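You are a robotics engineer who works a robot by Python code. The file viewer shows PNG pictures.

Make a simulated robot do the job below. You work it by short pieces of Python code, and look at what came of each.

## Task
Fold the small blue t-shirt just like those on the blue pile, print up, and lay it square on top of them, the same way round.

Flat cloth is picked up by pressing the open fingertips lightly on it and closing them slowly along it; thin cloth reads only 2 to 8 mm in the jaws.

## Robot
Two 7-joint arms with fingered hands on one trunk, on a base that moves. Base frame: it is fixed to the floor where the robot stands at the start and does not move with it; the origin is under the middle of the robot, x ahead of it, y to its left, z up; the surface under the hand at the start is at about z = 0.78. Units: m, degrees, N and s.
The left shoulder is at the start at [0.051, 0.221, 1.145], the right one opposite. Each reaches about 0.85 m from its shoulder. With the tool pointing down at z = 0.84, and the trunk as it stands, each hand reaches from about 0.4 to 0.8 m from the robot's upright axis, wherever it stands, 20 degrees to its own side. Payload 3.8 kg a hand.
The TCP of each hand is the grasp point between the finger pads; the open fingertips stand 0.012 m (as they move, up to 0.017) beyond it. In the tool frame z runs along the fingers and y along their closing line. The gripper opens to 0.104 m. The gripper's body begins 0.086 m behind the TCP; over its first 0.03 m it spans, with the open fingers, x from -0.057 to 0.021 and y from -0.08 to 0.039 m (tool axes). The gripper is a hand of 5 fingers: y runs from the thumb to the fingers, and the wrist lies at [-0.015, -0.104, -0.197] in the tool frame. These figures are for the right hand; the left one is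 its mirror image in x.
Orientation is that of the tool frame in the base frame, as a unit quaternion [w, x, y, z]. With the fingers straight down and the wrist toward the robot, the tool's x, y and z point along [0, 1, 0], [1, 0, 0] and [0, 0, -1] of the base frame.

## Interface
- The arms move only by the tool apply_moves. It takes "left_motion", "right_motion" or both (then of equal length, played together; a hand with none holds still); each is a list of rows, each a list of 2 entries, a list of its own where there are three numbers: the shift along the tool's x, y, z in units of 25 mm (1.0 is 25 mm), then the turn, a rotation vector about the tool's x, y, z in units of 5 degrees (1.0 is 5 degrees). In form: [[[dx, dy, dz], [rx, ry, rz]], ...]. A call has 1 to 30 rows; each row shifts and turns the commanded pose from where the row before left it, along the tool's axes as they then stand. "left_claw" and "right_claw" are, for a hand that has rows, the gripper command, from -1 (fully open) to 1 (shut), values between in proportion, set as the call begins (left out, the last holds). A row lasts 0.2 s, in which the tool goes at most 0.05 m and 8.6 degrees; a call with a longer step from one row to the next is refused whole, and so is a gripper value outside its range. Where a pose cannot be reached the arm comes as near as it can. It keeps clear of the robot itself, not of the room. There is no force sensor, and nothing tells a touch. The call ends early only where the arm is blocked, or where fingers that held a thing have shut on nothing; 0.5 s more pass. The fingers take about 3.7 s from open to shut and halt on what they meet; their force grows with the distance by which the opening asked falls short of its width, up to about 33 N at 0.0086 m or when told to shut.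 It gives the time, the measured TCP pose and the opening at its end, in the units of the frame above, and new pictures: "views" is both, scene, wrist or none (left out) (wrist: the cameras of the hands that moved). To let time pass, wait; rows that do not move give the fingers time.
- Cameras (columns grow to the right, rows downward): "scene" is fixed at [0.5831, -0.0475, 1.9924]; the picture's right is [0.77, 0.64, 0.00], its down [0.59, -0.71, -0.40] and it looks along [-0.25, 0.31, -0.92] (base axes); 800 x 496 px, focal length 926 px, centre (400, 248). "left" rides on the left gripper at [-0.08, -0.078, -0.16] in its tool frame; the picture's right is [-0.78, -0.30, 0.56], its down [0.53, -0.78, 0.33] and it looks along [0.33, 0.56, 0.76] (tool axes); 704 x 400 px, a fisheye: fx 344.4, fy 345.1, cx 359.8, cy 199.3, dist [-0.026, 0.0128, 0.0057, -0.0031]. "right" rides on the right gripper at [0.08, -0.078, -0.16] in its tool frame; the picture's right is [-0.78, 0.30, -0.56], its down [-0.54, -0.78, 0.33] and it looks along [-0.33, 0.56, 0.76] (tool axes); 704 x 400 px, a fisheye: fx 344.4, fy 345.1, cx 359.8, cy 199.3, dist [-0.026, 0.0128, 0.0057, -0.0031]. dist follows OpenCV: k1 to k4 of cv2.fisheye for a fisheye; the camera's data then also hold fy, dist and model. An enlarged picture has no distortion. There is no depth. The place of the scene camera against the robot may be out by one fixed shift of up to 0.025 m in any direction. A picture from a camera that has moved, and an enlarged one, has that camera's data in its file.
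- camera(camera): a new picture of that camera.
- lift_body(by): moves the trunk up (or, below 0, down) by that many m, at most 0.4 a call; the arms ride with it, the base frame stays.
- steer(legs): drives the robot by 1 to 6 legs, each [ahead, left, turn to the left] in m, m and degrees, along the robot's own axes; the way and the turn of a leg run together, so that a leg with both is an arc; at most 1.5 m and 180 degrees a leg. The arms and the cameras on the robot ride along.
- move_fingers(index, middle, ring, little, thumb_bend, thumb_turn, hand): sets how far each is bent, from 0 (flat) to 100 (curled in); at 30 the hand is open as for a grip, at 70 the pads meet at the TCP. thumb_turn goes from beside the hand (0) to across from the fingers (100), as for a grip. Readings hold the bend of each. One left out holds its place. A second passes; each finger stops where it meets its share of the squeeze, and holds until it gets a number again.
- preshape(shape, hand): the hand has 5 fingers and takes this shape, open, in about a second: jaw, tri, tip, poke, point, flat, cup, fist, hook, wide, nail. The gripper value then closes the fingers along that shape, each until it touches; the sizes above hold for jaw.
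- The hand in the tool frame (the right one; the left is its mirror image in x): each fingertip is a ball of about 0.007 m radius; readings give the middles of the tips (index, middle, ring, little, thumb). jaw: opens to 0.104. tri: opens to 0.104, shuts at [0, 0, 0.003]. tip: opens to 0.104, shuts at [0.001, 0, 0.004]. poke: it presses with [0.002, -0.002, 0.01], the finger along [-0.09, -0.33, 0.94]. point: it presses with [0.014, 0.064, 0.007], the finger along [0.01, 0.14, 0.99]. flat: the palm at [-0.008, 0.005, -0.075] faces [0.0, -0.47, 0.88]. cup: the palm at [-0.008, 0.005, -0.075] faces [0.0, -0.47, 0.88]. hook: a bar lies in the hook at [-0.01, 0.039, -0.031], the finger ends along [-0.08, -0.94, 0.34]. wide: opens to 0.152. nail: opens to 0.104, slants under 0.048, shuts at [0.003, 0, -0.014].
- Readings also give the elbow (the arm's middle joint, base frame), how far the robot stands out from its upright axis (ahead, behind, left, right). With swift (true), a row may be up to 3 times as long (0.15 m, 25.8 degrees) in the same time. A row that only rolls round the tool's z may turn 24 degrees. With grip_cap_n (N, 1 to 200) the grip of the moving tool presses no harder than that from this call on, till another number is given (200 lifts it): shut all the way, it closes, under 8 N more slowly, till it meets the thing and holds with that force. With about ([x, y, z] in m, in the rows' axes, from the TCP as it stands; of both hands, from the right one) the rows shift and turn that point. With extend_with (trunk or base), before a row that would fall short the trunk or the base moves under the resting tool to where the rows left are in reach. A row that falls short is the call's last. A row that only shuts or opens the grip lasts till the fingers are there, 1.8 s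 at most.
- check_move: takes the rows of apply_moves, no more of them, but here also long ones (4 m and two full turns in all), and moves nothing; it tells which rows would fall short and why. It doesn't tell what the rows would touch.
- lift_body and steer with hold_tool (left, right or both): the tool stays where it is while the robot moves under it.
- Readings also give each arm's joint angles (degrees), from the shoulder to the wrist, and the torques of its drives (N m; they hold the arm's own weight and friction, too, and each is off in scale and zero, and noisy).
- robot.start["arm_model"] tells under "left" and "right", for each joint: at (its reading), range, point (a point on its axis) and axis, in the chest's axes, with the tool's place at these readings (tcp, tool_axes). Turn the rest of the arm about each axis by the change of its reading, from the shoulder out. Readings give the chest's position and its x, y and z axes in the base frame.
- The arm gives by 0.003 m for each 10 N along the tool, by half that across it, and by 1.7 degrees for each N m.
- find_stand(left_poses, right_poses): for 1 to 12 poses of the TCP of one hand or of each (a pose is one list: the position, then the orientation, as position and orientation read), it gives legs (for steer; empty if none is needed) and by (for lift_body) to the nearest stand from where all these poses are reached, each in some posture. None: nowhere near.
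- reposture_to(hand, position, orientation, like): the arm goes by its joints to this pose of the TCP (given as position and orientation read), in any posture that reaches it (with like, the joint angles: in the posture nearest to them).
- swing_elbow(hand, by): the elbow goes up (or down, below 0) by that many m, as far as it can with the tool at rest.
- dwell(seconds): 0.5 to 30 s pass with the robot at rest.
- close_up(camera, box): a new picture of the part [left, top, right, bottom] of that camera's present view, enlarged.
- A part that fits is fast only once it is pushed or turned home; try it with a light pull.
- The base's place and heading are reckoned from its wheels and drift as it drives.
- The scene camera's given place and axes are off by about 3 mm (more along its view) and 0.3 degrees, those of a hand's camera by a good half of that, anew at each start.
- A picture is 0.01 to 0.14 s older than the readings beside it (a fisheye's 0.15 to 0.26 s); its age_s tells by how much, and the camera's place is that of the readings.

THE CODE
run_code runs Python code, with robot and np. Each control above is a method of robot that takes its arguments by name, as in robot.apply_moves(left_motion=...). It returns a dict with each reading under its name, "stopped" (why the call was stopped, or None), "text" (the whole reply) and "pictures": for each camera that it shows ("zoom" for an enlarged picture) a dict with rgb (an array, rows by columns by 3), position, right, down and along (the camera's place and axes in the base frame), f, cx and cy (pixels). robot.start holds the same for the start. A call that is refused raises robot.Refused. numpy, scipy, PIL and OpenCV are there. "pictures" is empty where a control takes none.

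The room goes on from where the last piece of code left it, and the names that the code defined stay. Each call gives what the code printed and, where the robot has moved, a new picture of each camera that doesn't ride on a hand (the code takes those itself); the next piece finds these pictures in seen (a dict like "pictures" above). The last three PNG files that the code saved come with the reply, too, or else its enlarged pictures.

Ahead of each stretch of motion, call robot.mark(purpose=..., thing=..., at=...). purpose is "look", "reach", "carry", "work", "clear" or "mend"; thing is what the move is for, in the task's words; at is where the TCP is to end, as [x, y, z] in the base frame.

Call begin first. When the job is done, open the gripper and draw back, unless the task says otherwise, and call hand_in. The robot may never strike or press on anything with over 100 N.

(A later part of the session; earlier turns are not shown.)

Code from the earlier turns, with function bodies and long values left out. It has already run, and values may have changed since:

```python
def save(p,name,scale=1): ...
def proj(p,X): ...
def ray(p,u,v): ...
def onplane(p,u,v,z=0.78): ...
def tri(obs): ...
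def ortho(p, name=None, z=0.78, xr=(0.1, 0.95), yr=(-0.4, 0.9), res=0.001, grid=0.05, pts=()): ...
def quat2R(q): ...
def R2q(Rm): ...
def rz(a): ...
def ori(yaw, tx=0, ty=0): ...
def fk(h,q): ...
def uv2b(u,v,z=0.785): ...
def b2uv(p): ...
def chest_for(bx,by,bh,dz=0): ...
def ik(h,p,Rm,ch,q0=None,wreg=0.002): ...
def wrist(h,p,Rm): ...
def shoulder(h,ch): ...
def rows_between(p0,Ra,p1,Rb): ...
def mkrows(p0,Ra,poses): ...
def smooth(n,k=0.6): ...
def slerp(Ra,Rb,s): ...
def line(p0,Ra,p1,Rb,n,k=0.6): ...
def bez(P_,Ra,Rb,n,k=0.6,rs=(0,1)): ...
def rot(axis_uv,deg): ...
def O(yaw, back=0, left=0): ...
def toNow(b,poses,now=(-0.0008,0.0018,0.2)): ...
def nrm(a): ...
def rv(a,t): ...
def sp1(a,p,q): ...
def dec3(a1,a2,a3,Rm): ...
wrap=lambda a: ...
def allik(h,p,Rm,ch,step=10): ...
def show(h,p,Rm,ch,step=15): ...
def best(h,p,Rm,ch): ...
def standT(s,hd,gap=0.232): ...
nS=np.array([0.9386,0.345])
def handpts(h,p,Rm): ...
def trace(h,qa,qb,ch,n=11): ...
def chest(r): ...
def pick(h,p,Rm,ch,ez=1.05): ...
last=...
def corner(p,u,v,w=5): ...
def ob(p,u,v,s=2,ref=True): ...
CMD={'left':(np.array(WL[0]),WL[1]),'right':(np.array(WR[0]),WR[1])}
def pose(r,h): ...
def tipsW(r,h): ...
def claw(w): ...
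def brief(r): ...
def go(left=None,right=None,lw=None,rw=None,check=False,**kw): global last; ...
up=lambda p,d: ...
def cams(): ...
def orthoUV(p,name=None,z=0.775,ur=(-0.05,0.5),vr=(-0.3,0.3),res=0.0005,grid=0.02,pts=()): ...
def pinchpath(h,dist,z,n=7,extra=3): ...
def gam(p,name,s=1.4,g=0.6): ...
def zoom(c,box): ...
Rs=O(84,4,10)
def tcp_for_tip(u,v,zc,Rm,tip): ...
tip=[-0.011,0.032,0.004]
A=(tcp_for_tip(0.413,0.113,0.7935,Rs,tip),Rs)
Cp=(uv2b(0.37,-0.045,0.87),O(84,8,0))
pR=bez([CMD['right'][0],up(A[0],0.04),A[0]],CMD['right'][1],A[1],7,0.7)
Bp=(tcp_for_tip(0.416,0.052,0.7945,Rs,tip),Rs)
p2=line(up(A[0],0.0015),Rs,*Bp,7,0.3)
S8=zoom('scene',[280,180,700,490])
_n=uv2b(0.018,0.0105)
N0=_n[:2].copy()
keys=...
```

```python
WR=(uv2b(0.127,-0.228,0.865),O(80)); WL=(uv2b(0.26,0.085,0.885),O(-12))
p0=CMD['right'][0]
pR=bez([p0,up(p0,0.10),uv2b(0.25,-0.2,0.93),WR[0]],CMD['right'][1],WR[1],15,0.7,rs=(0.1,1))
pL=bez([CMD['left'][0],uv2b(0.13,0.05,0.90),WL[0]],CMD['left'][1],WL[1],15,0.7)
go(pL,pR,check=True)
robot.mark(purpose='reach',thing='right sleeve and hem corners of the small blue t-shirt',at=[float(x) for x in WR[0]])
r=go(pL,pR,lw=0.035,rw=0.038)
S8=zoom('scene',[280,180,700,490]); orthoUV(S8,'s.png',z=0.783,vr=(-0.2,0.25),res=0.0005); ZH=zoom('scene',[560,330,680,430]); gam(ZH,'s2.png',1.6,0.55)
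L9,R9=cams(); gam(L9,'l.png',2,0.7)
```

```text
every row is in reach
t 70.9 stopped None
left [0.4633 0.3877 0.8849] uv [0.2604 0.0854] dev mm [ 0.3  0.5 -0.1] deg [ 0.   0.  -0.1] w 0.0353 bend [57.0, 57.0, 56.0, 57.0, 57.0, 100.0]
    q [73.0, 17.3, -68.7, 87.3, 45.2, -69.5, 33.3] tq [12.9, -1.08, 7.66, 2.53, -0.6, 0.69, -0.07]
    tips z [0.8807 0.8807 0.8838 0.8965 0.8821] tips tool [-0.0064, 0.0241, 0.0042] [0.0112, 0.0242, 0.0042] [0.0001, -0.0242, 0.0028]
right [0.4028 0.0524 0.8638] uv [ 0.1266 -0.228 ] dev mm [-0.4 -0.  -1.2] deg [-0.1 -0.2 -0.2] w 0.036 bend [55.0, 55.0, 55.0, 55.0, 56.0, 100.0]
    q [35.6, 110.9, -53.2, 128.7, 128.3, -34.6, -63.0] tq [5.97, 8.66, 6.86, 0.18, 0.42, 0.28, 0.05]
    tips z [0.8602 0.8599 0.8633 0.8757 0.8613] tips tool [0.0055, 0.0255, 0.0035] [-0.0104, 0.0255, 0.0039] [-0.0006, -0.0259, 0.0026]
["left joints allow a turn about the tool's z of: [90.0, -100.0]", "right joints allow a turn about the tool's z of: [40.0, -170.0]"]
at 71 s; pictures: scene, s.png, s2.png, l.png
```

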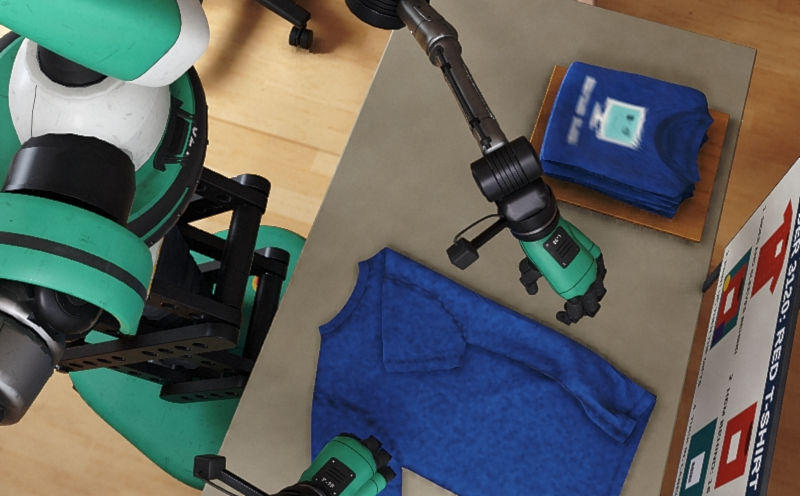

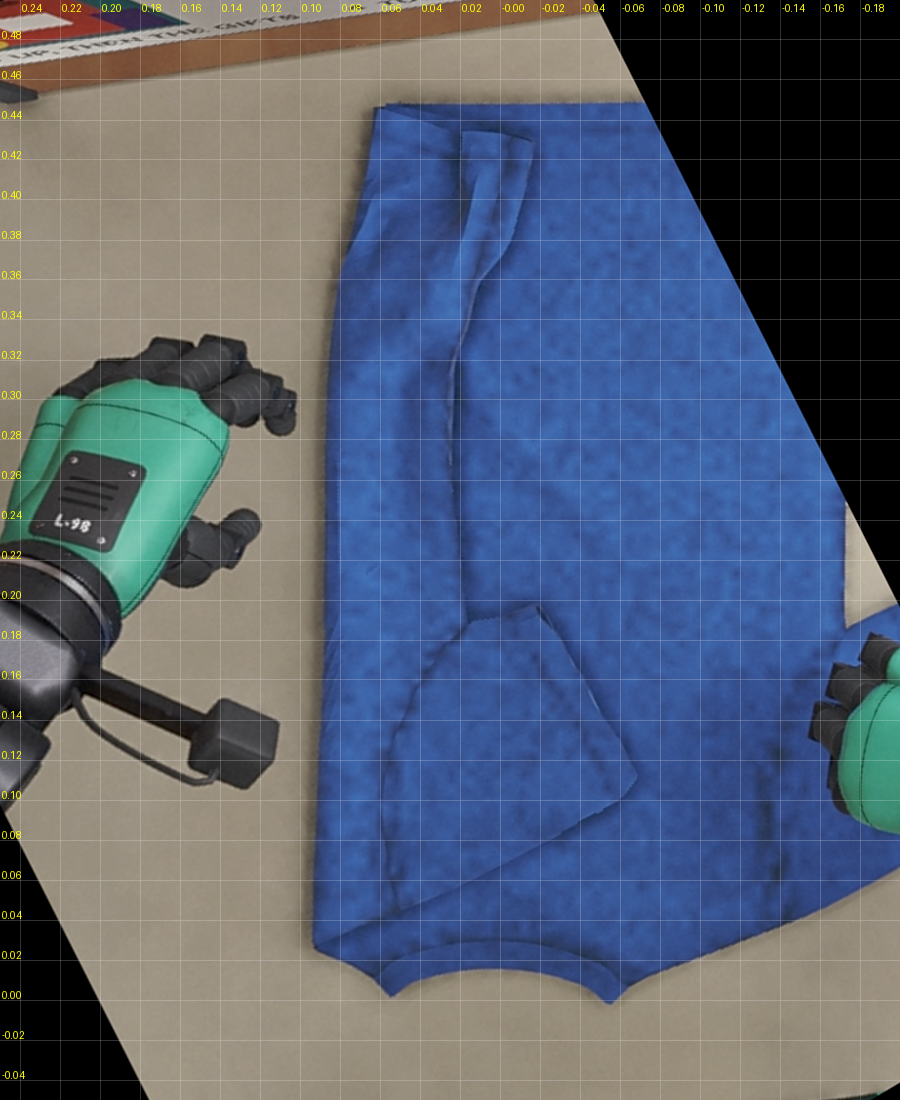

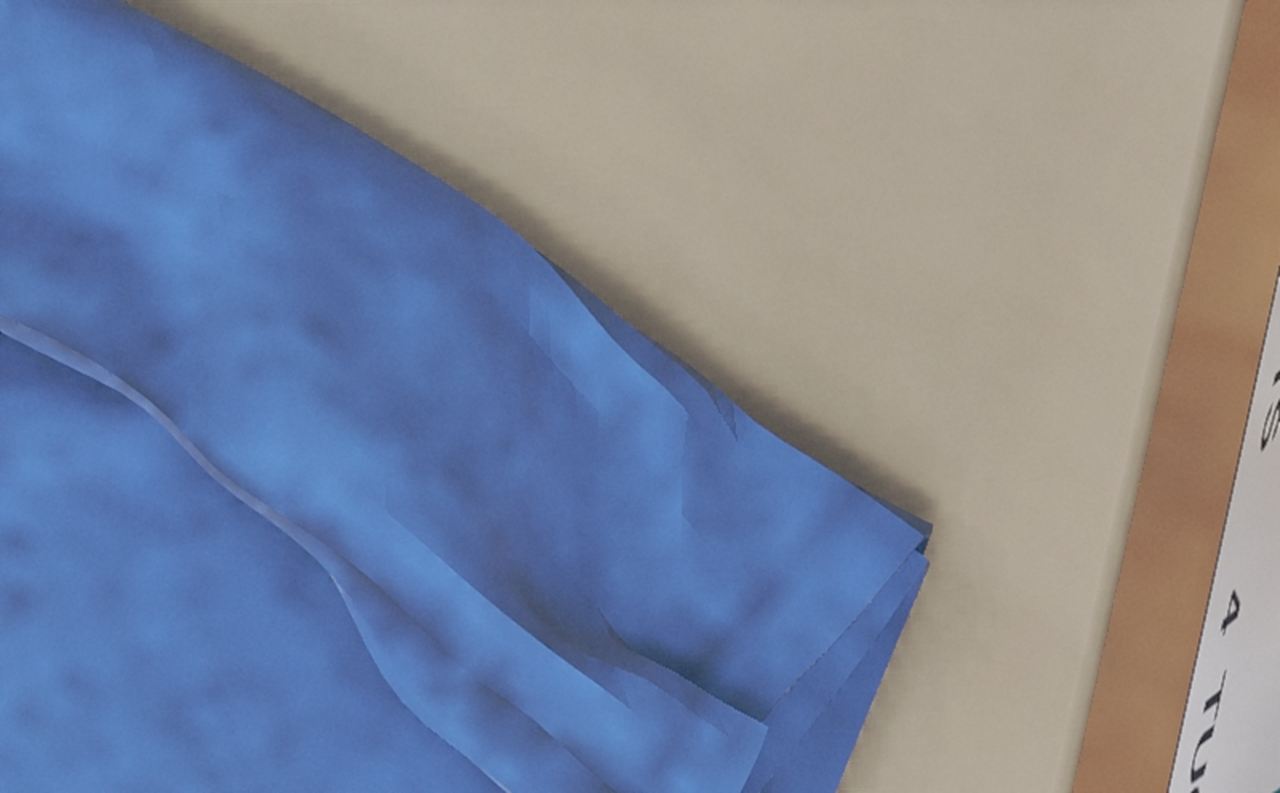

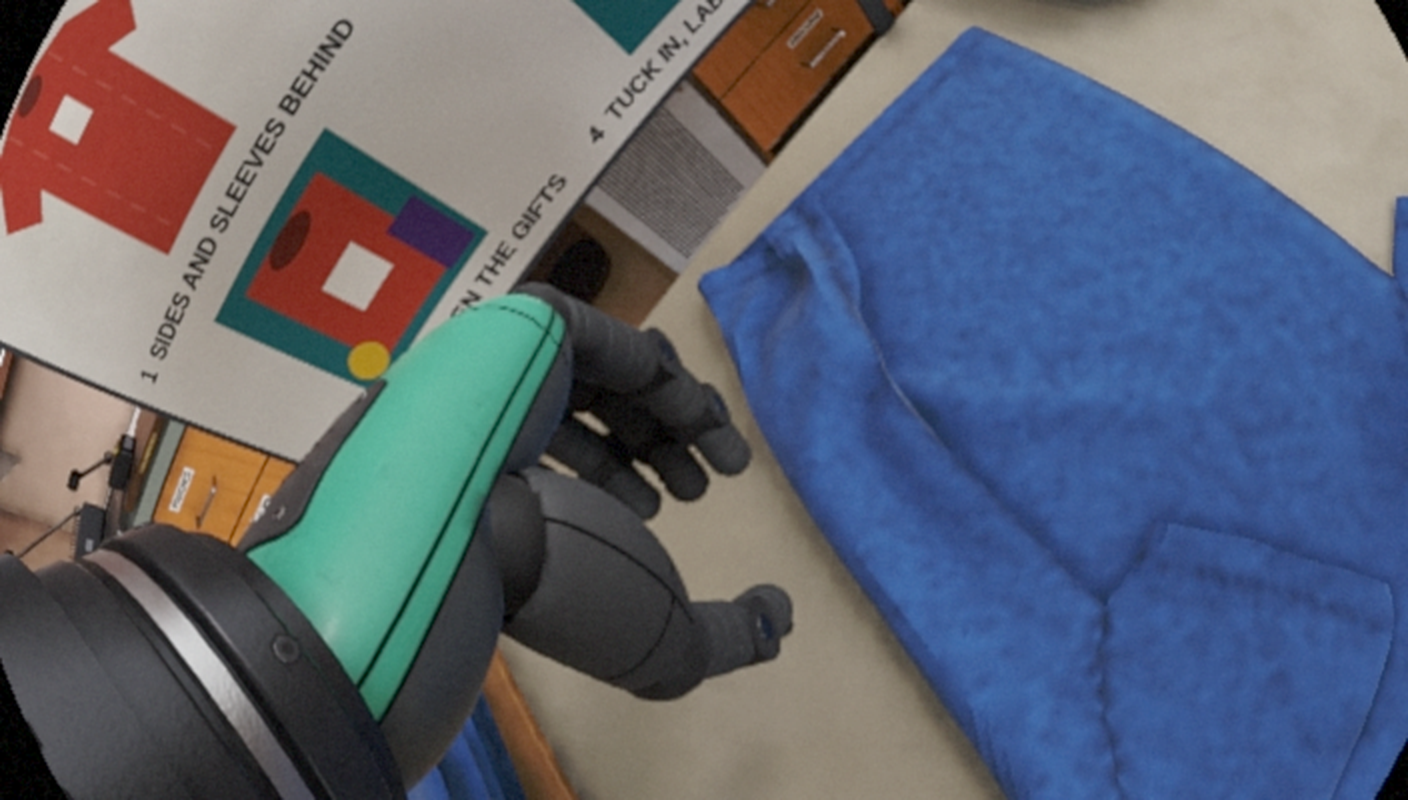

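```python
def legto(b):
    x,y,hd=last['robot x, y, heading']; th=np.radians(b[2]-hd); chord=rz(-hd)[:2,:2]@(np.array(b[:2])-[x,y])
    leg=rz(-np.degrees(th)/2)[:2,:2]@chord/(np.sinc(th/2/np.pi)); return [float(leg[0]),float(leg[1]),float(np.degrees(th))]
B2=standT(0.158,-7,0.228); print(B2,legto(B2))
Sb=robot.camera(camera='scene')['pictures']['scene']; Lb,Rb=cams()
robot.mark(purpose='reach',thing='right sleeve and hem corners of the small blue t-shirt',at=[float(x) for x in WR[0]])
r=robot.steer(legs=[legto(B2)],hold_tool='both'); last=r; brief(r); print(r['robot x, y, heading'])
La,Ra_=cams()
orthoUV(La,'l.png',z=0.782,ur=(0.1,0.5),vr=(-0.25,0.15),res=0.0005); orthoUV(Ra_,'r.png',z=0.781,ur=(-0.05,0.3),vr=(-0.32,0.15),res=0.0005);
```

```text
(np.float64(-0.05704172573688167), np.float64(0.14734734990816215), -7) [-0.005761326401952783, 0.011280682919606025, -39.4]
t 77.0 stopped None
left [0.4641 0.3863 0.8849] uv [0.2609 0.0838] dev mm [ 1.1 -0.9 -0.1] deg [ 0.  -0.3 -0.2] w 0.0353 bend [57.0, 57.0, 56.0, 57.0, 57.0, 100.0]
    q [54.1, 79.3, -54.5, 123.9, 48.3, -65.1, 58.2] tq [6.76, 5.85, 8.13, 0.38, -0.65, 0.43, -0.17]
    tips z [0.8808 0.8808 0.8839 0.8967 0.882 ] tips tool [-0.0064, 0.0241, 0.0042] [0.0112, 0.0242, 0.0042] [0.0001, -0.0242, 0.0028]
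right [0.4031 0.051  0.8641] uv [ 0.1266 -0.2294] dev mm [-0.1 -1.4 -0.9] deg [ 0.1  0.2 -0.3] w 0.036 bend [55.0, 55.0, 55.0, 55.0, 56.0, 100.0]
    q [59.7, 31.8, -52.8, 93.9, 87.2, -81.1, -51.4] tq [14.15, 0.25, 7.08, 4.15, 0.57, 0.41, 0.02]
    tips z [0.8607 0.8602 0.8634 0.8758 0.8614] tips tool [0.0055, 0.0255, 0.0035] [-0.0104, 0.0255, 0.0039] [-0.0006, -0.0259, 0.0026]
[-0.06, 0.1482, -7.5]
at 77 s; pictures: scene, l.png, r.png
```

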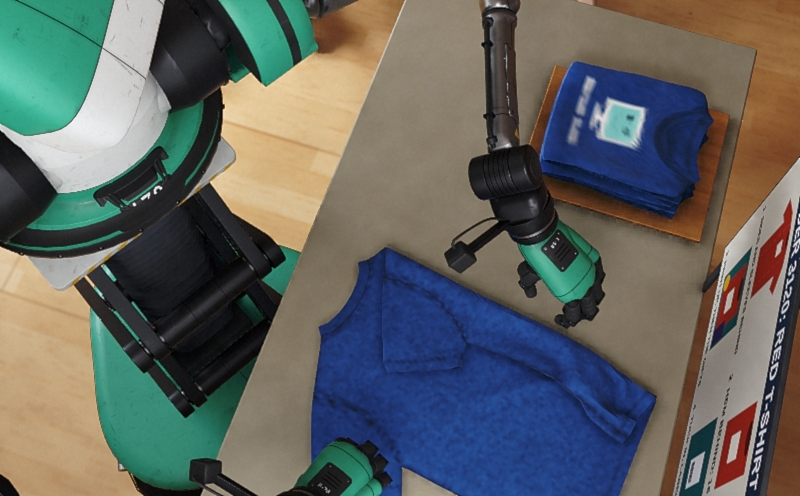

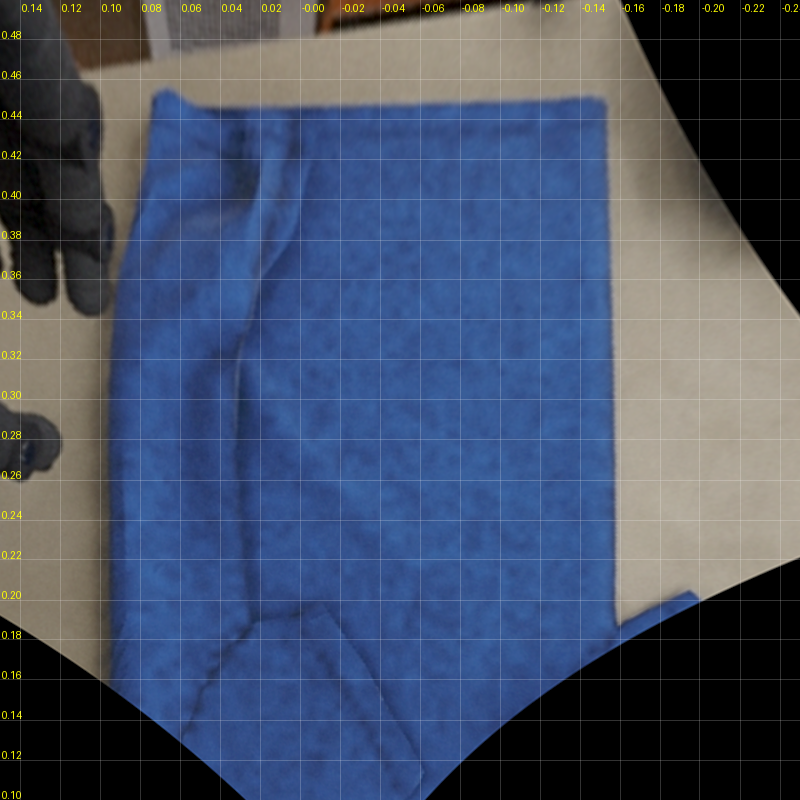

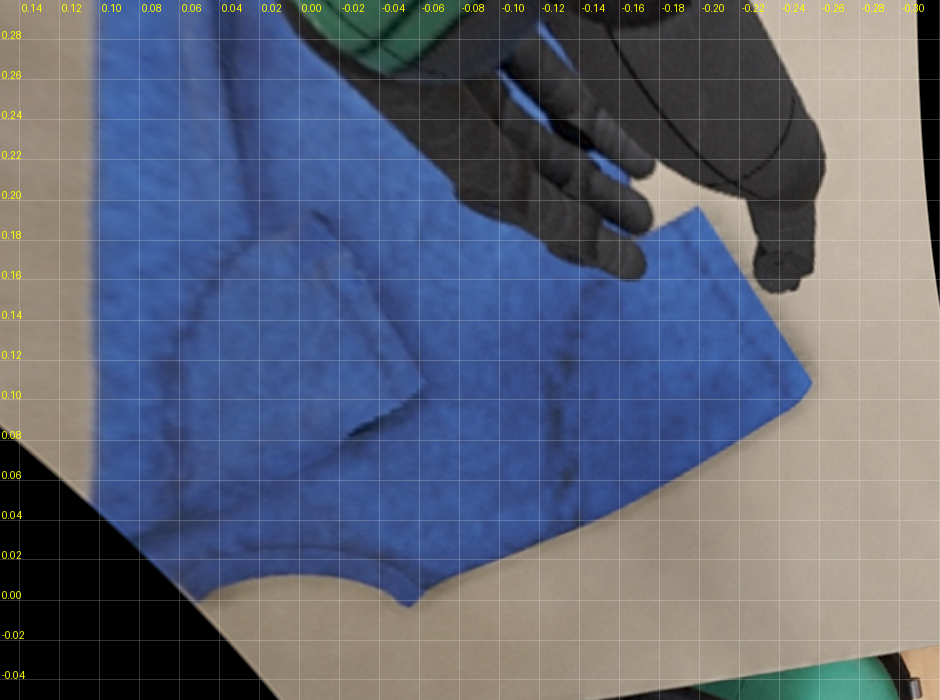

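```python
for h in CMD: CMD[h]=(pose(last,h)[0]+[0,0,0.0005 if h=='right' else 0],CMD[h][1])
GL=(uv2b(0.400,0.008,0.7945),O(-82,3,0))
pL=bez([CMD['left'][0],uv2b(0.39,0.02,0.875),up(GL[0],0.025)],CMD['left'][1],GL[1],11,0.7,rs=(0,0.9))
go(pL+[GL],check=True); print((0.775-handpts('left',*GL)[:,:2]@nS).round(3))
robot.mark(purpose='mend',thing='hem end of the left flap',at=[float(x) for x in GL[0]])
r=go(pL,lw=0.028)
La=robot.camera(camera='left')['pictures']['left']; gam(zoom('left',[280,150,520,380]),'l2.png',1.5,0.6)
orthoUV(La,'l.png',z=0.785,ur=(0.3,0.48),vr=(-0.08,0.12),res=0.00025,pts=tipsW(last,'left'));
```

```text
every row is in reach
[0.076 0.078 0.02  0.102 0.025 0.187 0.168 0.074]
Traceback (most recent call last):
  File "code51", line 7, in <module>
    r=go(pL,lw=0.028)
  File "code20", line 27, in go
    r=robot.apply_moves(**a,**kw); last=r
Refused: row 5 steps farther than a row can; nothing moved
at 77 s; pictures: scene
```

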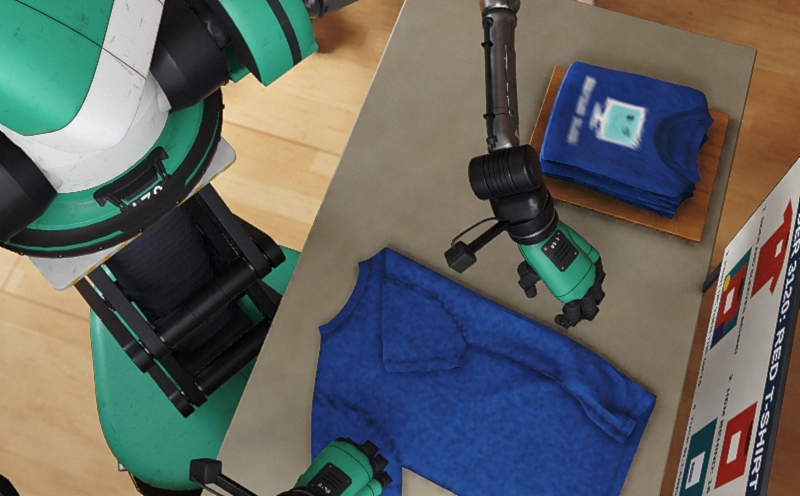

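```python
pL=bez([CMD['left'][0],uv2b(0.39,0.02,0.875),up(GL[0],0.025)],CMD['left'][1],GL[1],13,0.6,rs=(0,0.95))
r=go(pL,lw=0.028)
La=robot.camera(camera='left')['pictures']['left']; gam(zoom('left',[280,150,520,380]),'l2.png',1.5,0.6)
orthoUV(La,'l.png',z=0.785,ur=(0.3,0.48),vr=(-0.18,0.12),res=0.0003,pts=tipsW(last,'left'));
```

```text
t 80.1 stopped None
left [0.6168 0.3434 0.8203] uv [0.4002 0.0079] dev mm [ 0.2 -0.   0.8] deg [ 0.  -0.1  0.1] w 0.0264 bend [59.0, 59.0, 59.0, 59.0, 60.0, 100.0]
    q [67.9, 39.1, -52.6, 53.0, 92.6, -66.6, -63.1] tq [13.76, 3.55, 6.34, 2.71, 0.43, 0.49, -0.08]
    tips z [0.8168 0.8168 0.8205 0.8342 0.8167] tips tool [-0.0062, 0.0206, 0.0033] [0.0113, 0.0205, 0.0043] [0.0005, -0.0219, 0.0035]
right [0.4032 0.0512 0.8642] uv [ 0.1267 -0.2292] dev mm [ 0.1  0.2 -0.4] deg [-0.   0.2 -0.3] w 0.036 bend [55.0, 55.0, 55.0, 55.0, 56.0, 100.0]
    q [59.7, 31.9, -52.8, 93.9, 87.2, -81.1, -51.3] tq [14.63, -0.61, 7.47, 3.71, 0.51, 0.34, 0.02]
    tips z [0.8607 0.8603 0.8635 0.8758 0.8616] tips tool [0.0055, 0.0255, 0.0035] [-0.0104, 0.0255, 0.0039] [-0.0006, -0.0259, 0.0026]
["left joints allow a turn about the tool's z of: [20.0, -170.0]"]
at 80 s; pictures: scene, l2.png, l.png
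```

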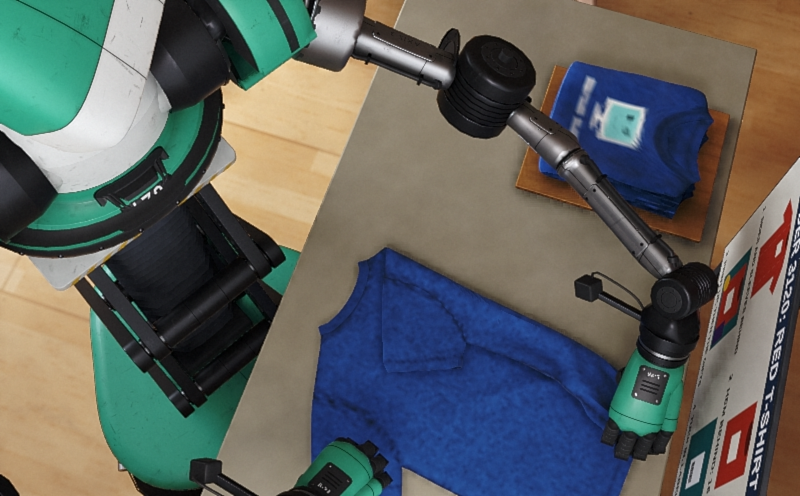

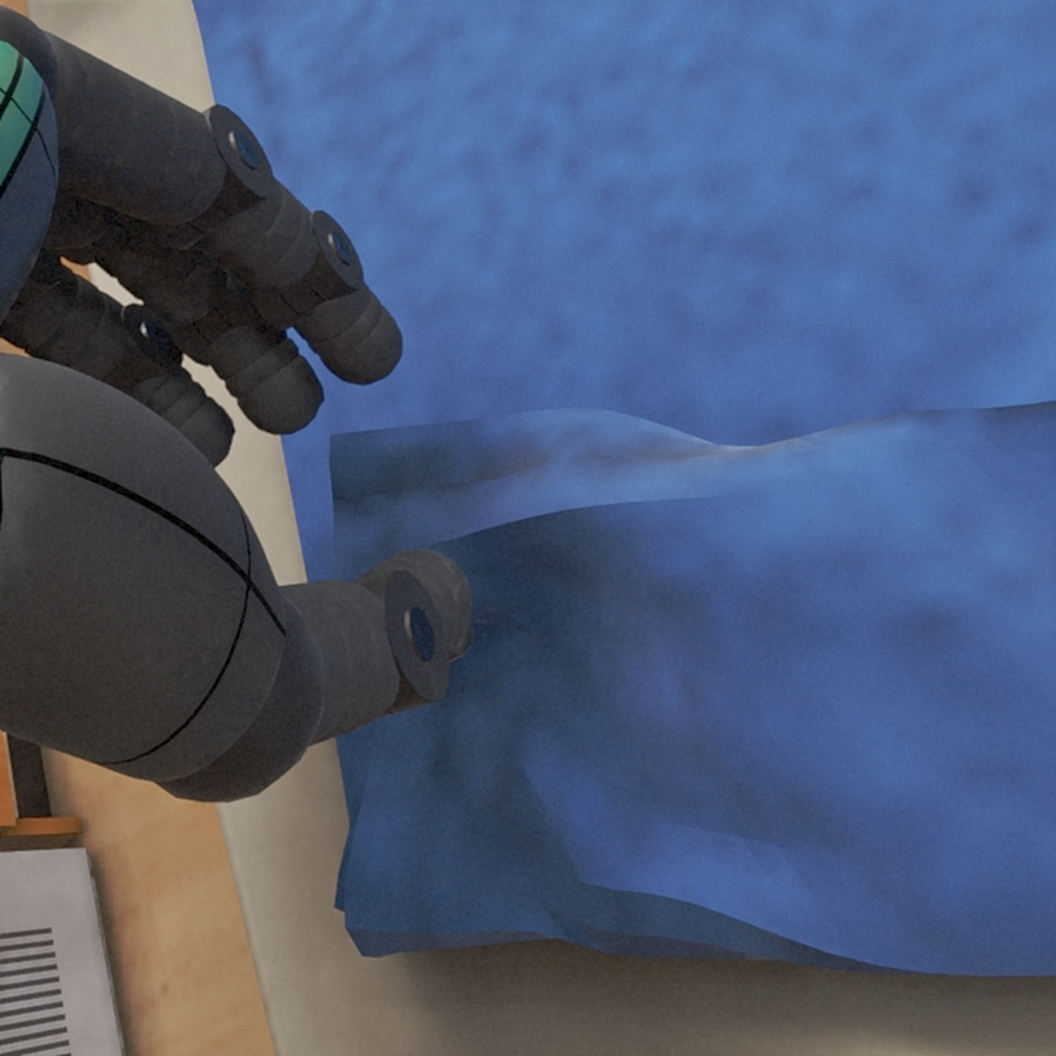

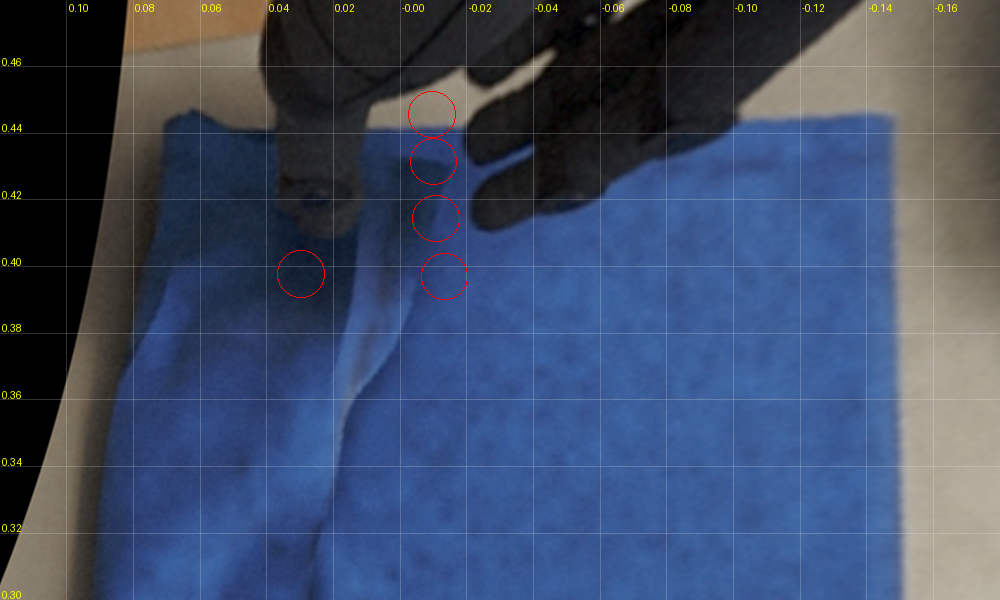

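```python
S9=robot.camera(camera='scene')['pictures']['scene']
X=onplane(S9,718,277,1.03); print(X,0.78-X[:2]@nS)
GL=(uv2b(0.398,0.001,0.7935),O(-82,3,0))
r=go(line(*CMD['left'],*GL,4,0.8))
r=go([GL]*5,lw=0)
gam(zoom('left',[280,150,520,380]),'l2.png',1.5,0.6)
```

```text
[0.61365044 0.4725748  1.03      ] 0.04098938969990795
t 81.2 stopped None
left [0.6167 0.3365 0.7942] uv [0.3985 0.0012] dev mm [0.5 0.3 0.7] deg [ 0.1 -0.1  0.1] w 0.0264 bend [59.0, 59.0, 59.0, 59.0, 60.0, 100.0]
    q [66.3, 36.9, -52.5, 50.2, 92.1, -64.5, -65.1] tq [13.87, 3.24, 6.07, 2.87, 0.42, 0.44, -0.05]
    tips z [0.7907 0.7906 0.7944 0.808  0.7906] tips tool [-0.0062, 0.0206, 0.0033] [0.0113, 0.0205, 0.0043] [0.0005, -0.0219, 0.0035]
right [0.4031 0.0512 0.8642] uv [ 0.1266 -0.2292] dev mm [ 0.   0.2 -0.4] deg [-0.   0.2 -0.3] w 0.036 bend [55.0, 55.0, 55.0, 55.0, 56.0, 100.0]
    q [59.7, 31.9, -52.8, 93.9, 87.2, -81.1, -51.3] tq [14.68, -0.33, 7.21, 3.79, 0.5, 0.29, 0.06]
    tips z [0.8607 0.8603 0.8635 0.8758 0.8616] tips tool [0.0055, 0.0255, 0.0035] [-0.0104, 0.0255, 0.0039] [-0.0006, -0.0259, 0.0026]
["left joints allow a turn about the tool's z of: [20.0, -160.0]"]
t 83.8 stopped None
left [0.6167 0.3366 0.7946] uv [0.3985 0.0013] dev mm [0.5 0.4 1.1] deg [ 0.1 -0.2  0.1] w 0.0 bend [68.0, 71.0, 72.0, 72.0, 70.0, 100.0]
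    q [66.3, 36.9, -52.5, 50.2, 92.1, -64.4, -65.1] tq [13.65, 2.73, 5.72, 2.62, 0.44, 0.4, -0.12]
    tips z [0.7897 0.7906 0.796  0.8095 0.7909] tips tool [-0.0072, 0.0051, 0.0045] [0.0129, 0.0028, 0.0047] [0.0014, -0.0048, 0.0038]
right [0.403  0.0512 0.8642] uv [ 0.1265 -0.2292] dev mm [-0.1  0.2 -0.4] deg [-0.   0.2 -0.3] w 0.036 bend [55.0, 55.0, 55.0, 55.0, 56.0, 100.0]
    q [59.7, 31.9, -52.8, 93.9, 87.2, -81.1, -51.4] tq [14.98, -0.11, 7.38, 4.01, 0.55, 0.32, 0.04]
    tips z [0.8607 0.8603 0.8635 0.8758 0.8616] tips tool [0.0055, 0.0255, 0.0035] [-0.0104, 0.0255, 0.0039] [-0.0006, -0.0259, 0.0026]
["left joints allow a turn about the tool's z of: [20.0, -160.0]"]
at 84 s; pictures: scene, l2.png
```

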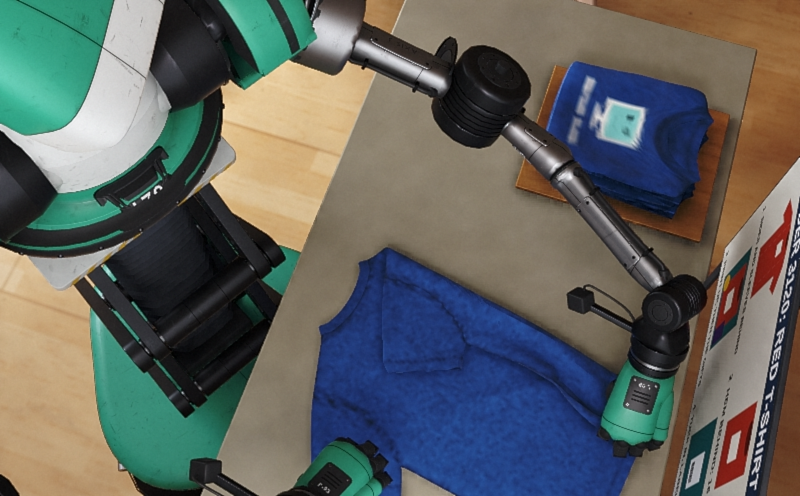

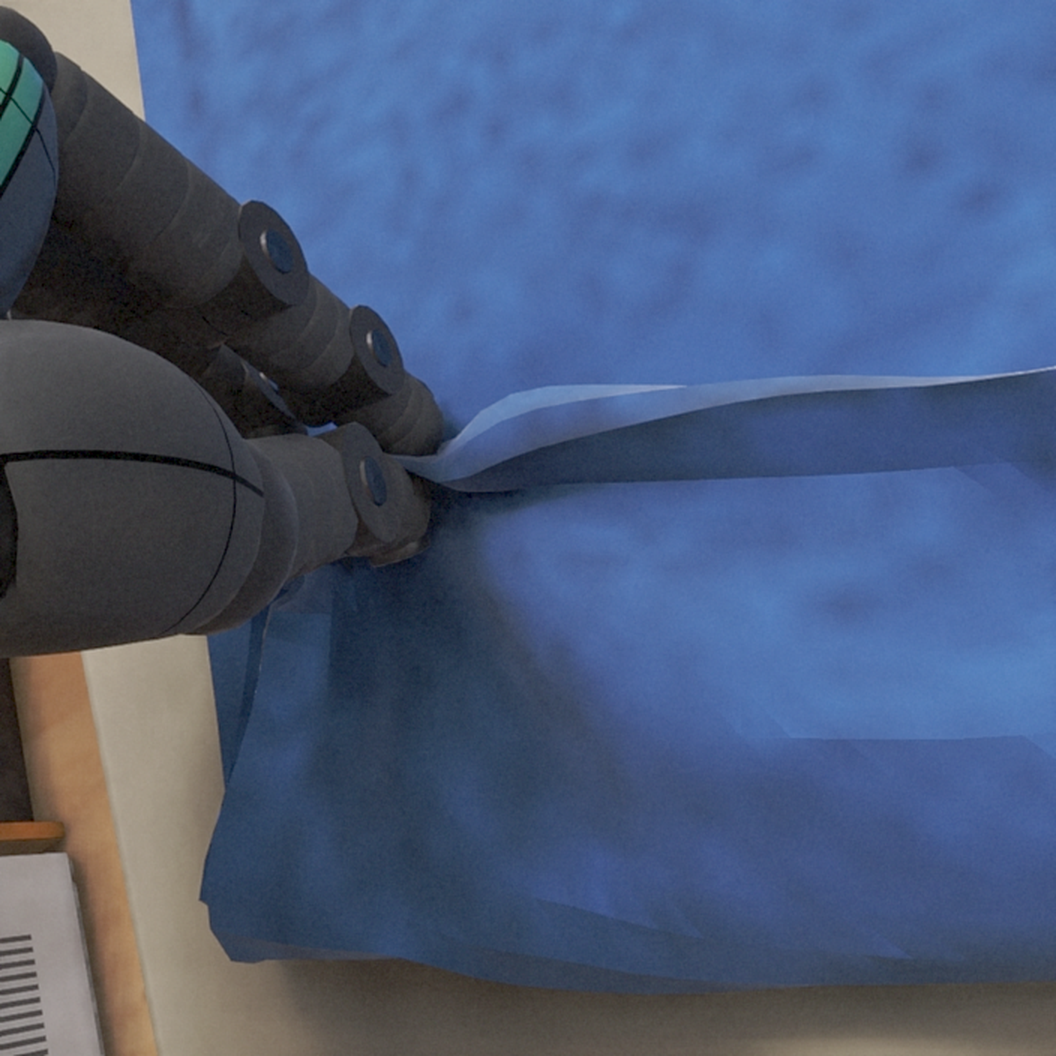

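```python
T1=(uv2b(0.400,0.088,0.825),O(-82,8,8)); T2=(uv2b(0.402,0.058,0.797),O(-82,6,-8))
pL=bez([CMD['left'][0],uv2b(0.398,0.02,0.835),T1[0]],CMD['left'][1],T1[1],6,0.7)+bez([T1[0],uv2b(0.401,0.07,0.815),T2[0]],T1[1],T2[1],4,0.7)
go(pL,check=True)
robot.mark(purpose='mend',thing='hem end of the left flap',at=[float(x) for x in T2[0]])
r=go(pL)
La=robot.camera(camera='left')['pictures']['left']; gam(zoom('left',[280,150,560,380]),'l2.png',1.5,0.6)
orthoUV(La,'l.png',z=0.785,ur=(0.25,0.48),vr=(-0.18,0.14),res=0.0003,pts=tipsW(last,'left'));
S8=zoom('scene',[280,180,700,490]); orthoUV(S8,'s.png',z=0.783,vr=(-0.2,0.25),res=0.0005);
```

```text
every row is in reach
t 86.5 stopped None
left [0.6076 0.3929 0.7979] uv [0.4022 0.0582] dev mm [0.2 0.3 0.9] deg [ 0.3 -0.3 -0.1] w 0.0 bend [68.0, 71.0, 72.0, 72.0, 70.0, 100.0]
    q [66.6, 43.5, -55.4, 56.3, 87.7, -65.4, -63.7] tq [12.57, 3.9, 6.33, 2.32, 0.35, 0.42, -0.06]
    tips z [0.7919 0.7946 0.8013 0.8154 0.7941] tips tool [-0.0072, 0.0051, 0.0045] [0.0129, 0.0028, 0.0047] [0.001, -0.0043, 0.0045]
right [0.4031 0.0513 0.8642] uv [ 0.1266 -0.2291] dev mm [ 0.   0.3 -0.4] deg [-0.   0.2 -0.3] w 0.036 bend [55.0, 55.0, 55.0, 55.0, 56.0, 100.0]
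    q [59.7, 31.9, -52.8, 93.9, 87.2, -81.1, -51.3] tq [14.24, -0.11, 7.12, 3.8, 0.46, 0.41, 0.06]
    tips z [0.8607 0.8603 0.8635 0.8758 0.8616] tips tool [0.0055, 0.0255, 0.0035] [-0.0104, 0.0255, 0.0039] [-0.0006, -0.0259, 0.0026]
["left joints allow a turn about the tool's z of: [20.0, -170.0]"]
at 86 s; pictures: scene, l2.png, l.png, s.png
```

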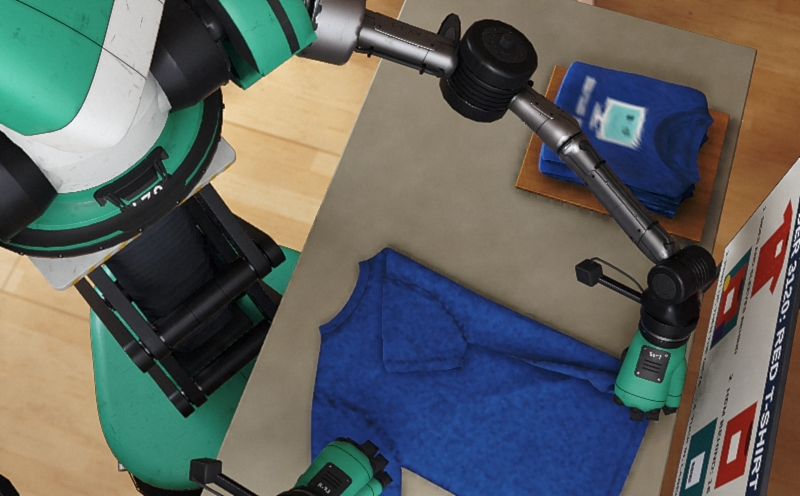

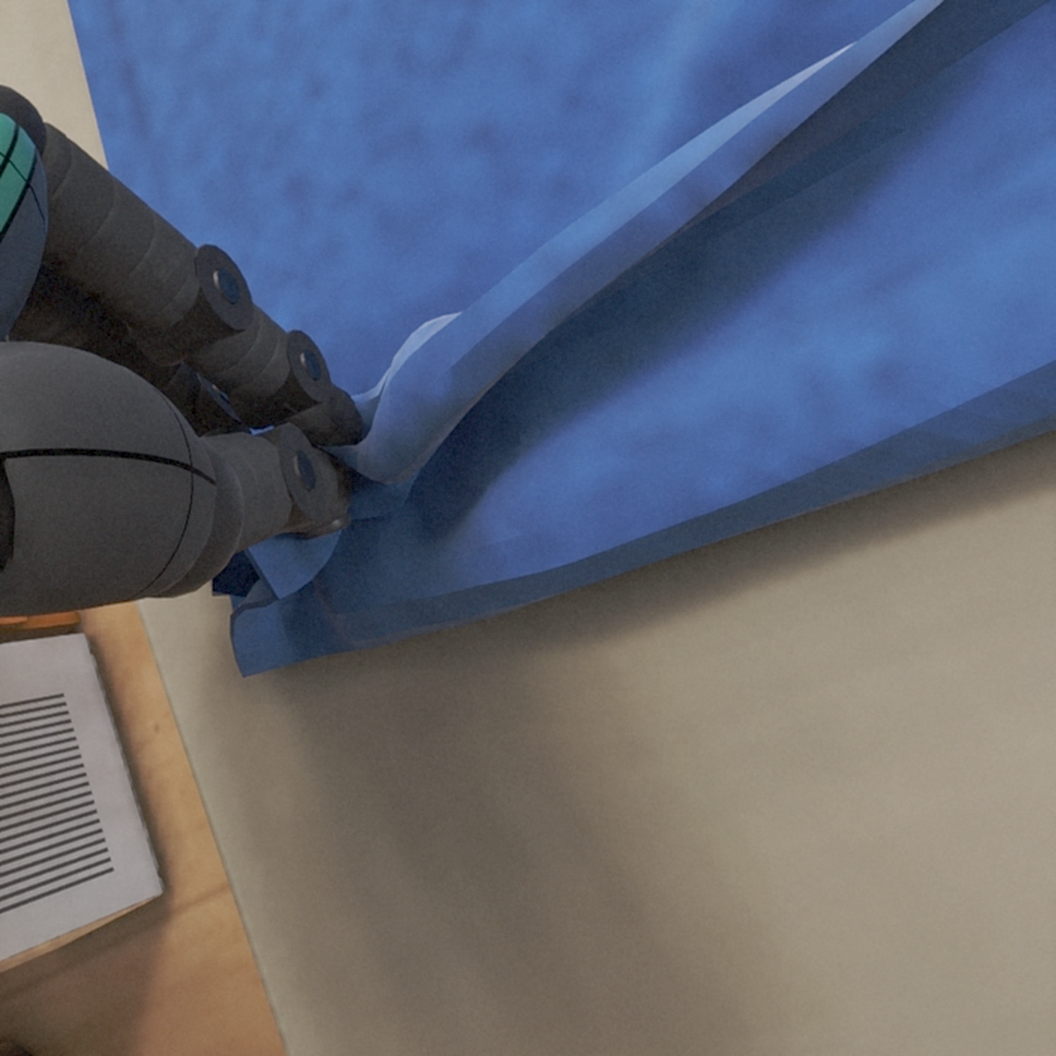

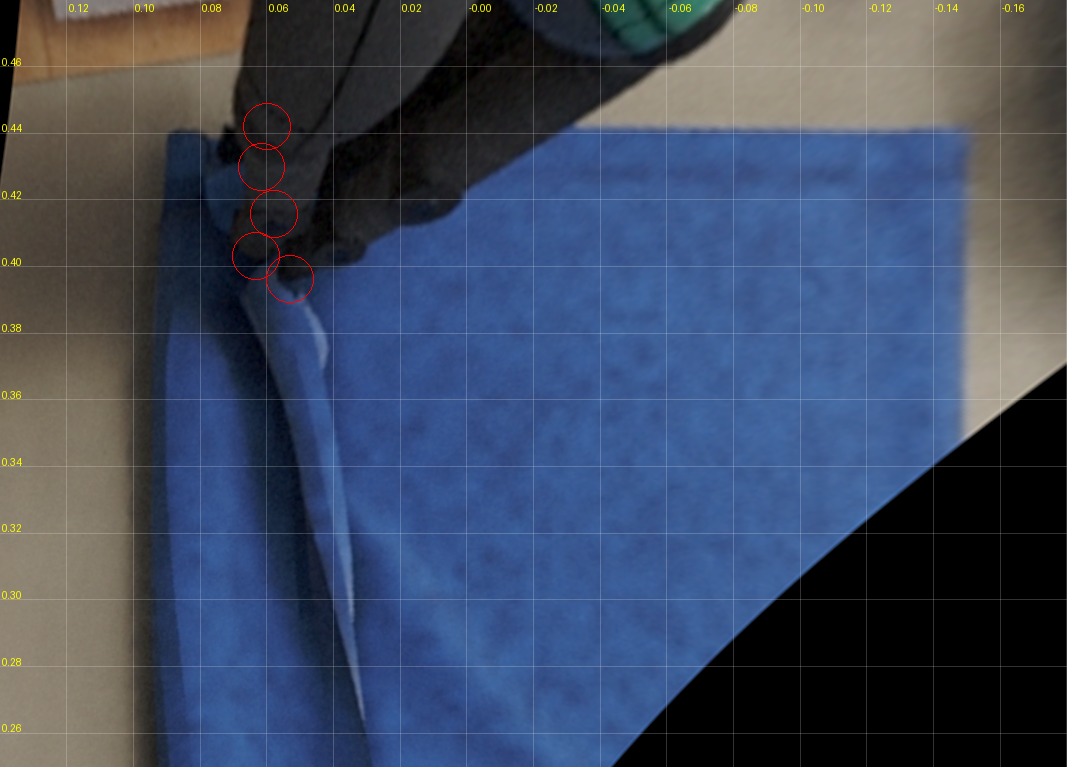

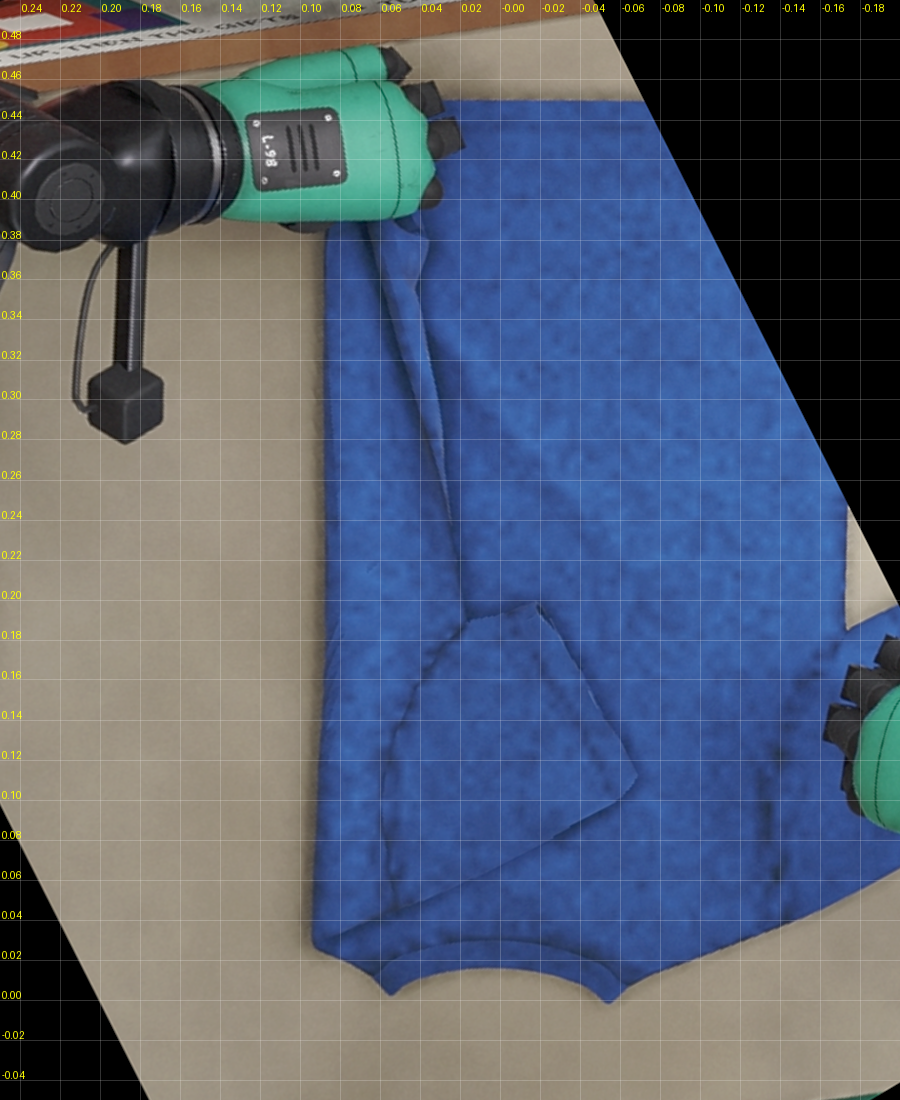

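```python
T3=(uv2b(0.403,0.048,0.797),O(-82,6,-12))
r=go(line(*CMD['left'],*T3,2,0.5))
GL=(uv2b(0.405,-0.150,0.788),O(-84,4,1)); GR=(uv2b(0.120,-0.228,0.788),O(85,0,-0.5))
pL=[T3,T3]+bez([T3[0],uv2b(0.403,-0.01,0.80),uv2b(0.40,-0.08,0.85),up(GL[0],0.028)],T3[1],GL[1],11,0.6)
pR=line(*CMD['right'],up(GR[0],0.028),GR[1],13)
go(pL+[GL],pR+[GR],check=True)
robot.mark(purpose='reach',thing='right sleeve and right hem corner of the small blue t-shirt',at=[float(x) for x in GL[0]])
r=go(pL,pR,lw=0.02,rw=0.03)
La,Ra_=cams(); gam(La,'l2.png',2,0.7)
orthoUV(La,'l.png',z=0.781,ur=(0.3,0.52),vr=(-0.26,0.0),res=0.0003,pts=tipsW(last,'left')); orthoUV(Ra_,'r.png',z=0.782,ur=(0.04,0.22),vr=(-0.3,-0.1),res=0.00025,pts=tipsW(last,'right'));
```

```text
t 87.3 stopped None
left [0.6107 0.3829 0.7979] uv [0.403  0.0478] dev mm [ 0.1 -0.2  0.9] deg [-0.  -0.1 -0.1] w 0.0 bend [68.0, 71.0, 72.0, 72.0, 70.0, 100.0]
    q [68.8, 41.1, -57.8, 55.4, 83.7, -66.6, -60.5] tq [13.97, 2.47, 6.31, 1.7, 0.27, 0.28, -0.16]
    tips z [0.7916 0.7945 0.8013 0.8153 0.7945] tips tool [-0.0072, 0.0051, 0.0045] [0.0129, 0.0028, 0.0047] [0.001, -0.0043, 0.0045]
right [0.4031 0.0512 0.8641] uv [ 0.1266 -0.2292] dev mm [ 0.   0.2 -0.5] deg [-0.   0.2 -0.3] w 0.036 bend [55.0, 55.0, 55.0, 55.0, 56.0, 100.0]
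    q [59.7, 31.9, -52.8, 93.9, 87.2, -81.1, -51.3] tq [14.51, -0.05, 7.31, 3.71, 0.52, 0.32, 0.04]
    tips z [0.8606 0.8602 0.8634 0.8757 0.8615] tips tool [0.0055, 0.0255, 0.0035] [-0.0104, 0.0255, 0.0039] [-0.0006, -0.0259, 0.0026]
["left joints allow a turn about the tool's z of: [20.0, -170.0]"]
left hand would fall short: row 14 (row 14: the arm is stretched; short by 0.007 m and 0.0 degrees; the last pose is in reach with the trunk moved by -0.1 m; with extend_with the robot looks for a place from which the rows are in reach)
t 90.3 stopped None
left [0.6568 0.1905 0.8166] uv [ 0.405 -0.15 ] dev mm [ 0.  -0.   0.6] deg [ 0.1 -0.2 -0. ] w 0.0174 bend [62.0, 62.0, 62.0, 62.0, 64.0, 100.0]
    q [78.8, 11.4, -54.6, 23.6, 87.5, -61.7, -67.4] tq [17.23, -0.24, 3.47, 3.36, 0.4, 0.46, -0.07]
    tips z [0.8124 0.8143 0.8199 0.8329 0.8139] tips tool [-0.0063, 0.0167, 0.0042] [0.0109, 0.0171, 0.0035] [0.0005, -0.0163, 0.0024]
right [0.3963 0.0507 0.8159] uv [ 0.1199 -0.2282] dev mm [-0.1 -0.2 -0.1] deg [ 0.1  0.2 -0.4] w 0.0295 bend [58.0, 59.0, 58.0, 58.0, 59.0, 100.0]
    q [56.1, 30.9, -54.6, 90.1, 86.9, -79.6, -60.3] tq [14.04, 0.34, 7.26, 4.44, 0.65, 0.21, 0.12]
    tips z [0.8122 0.8134 0.815  0.8282 0.8132] tips tool [0.0063, 0.0225, 0.004] [-0.011, 0.0216, 0.0027] [-0.0002, -0.0234, 0.0025]
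["left joints allow a turn about the tool's z of: [0.0, -120.0]", "right joints allow a turn about the tool's z of: [140.0, -130.0]"]
at 90 s; pictures: scene, l2.png, l.png, r.png
```

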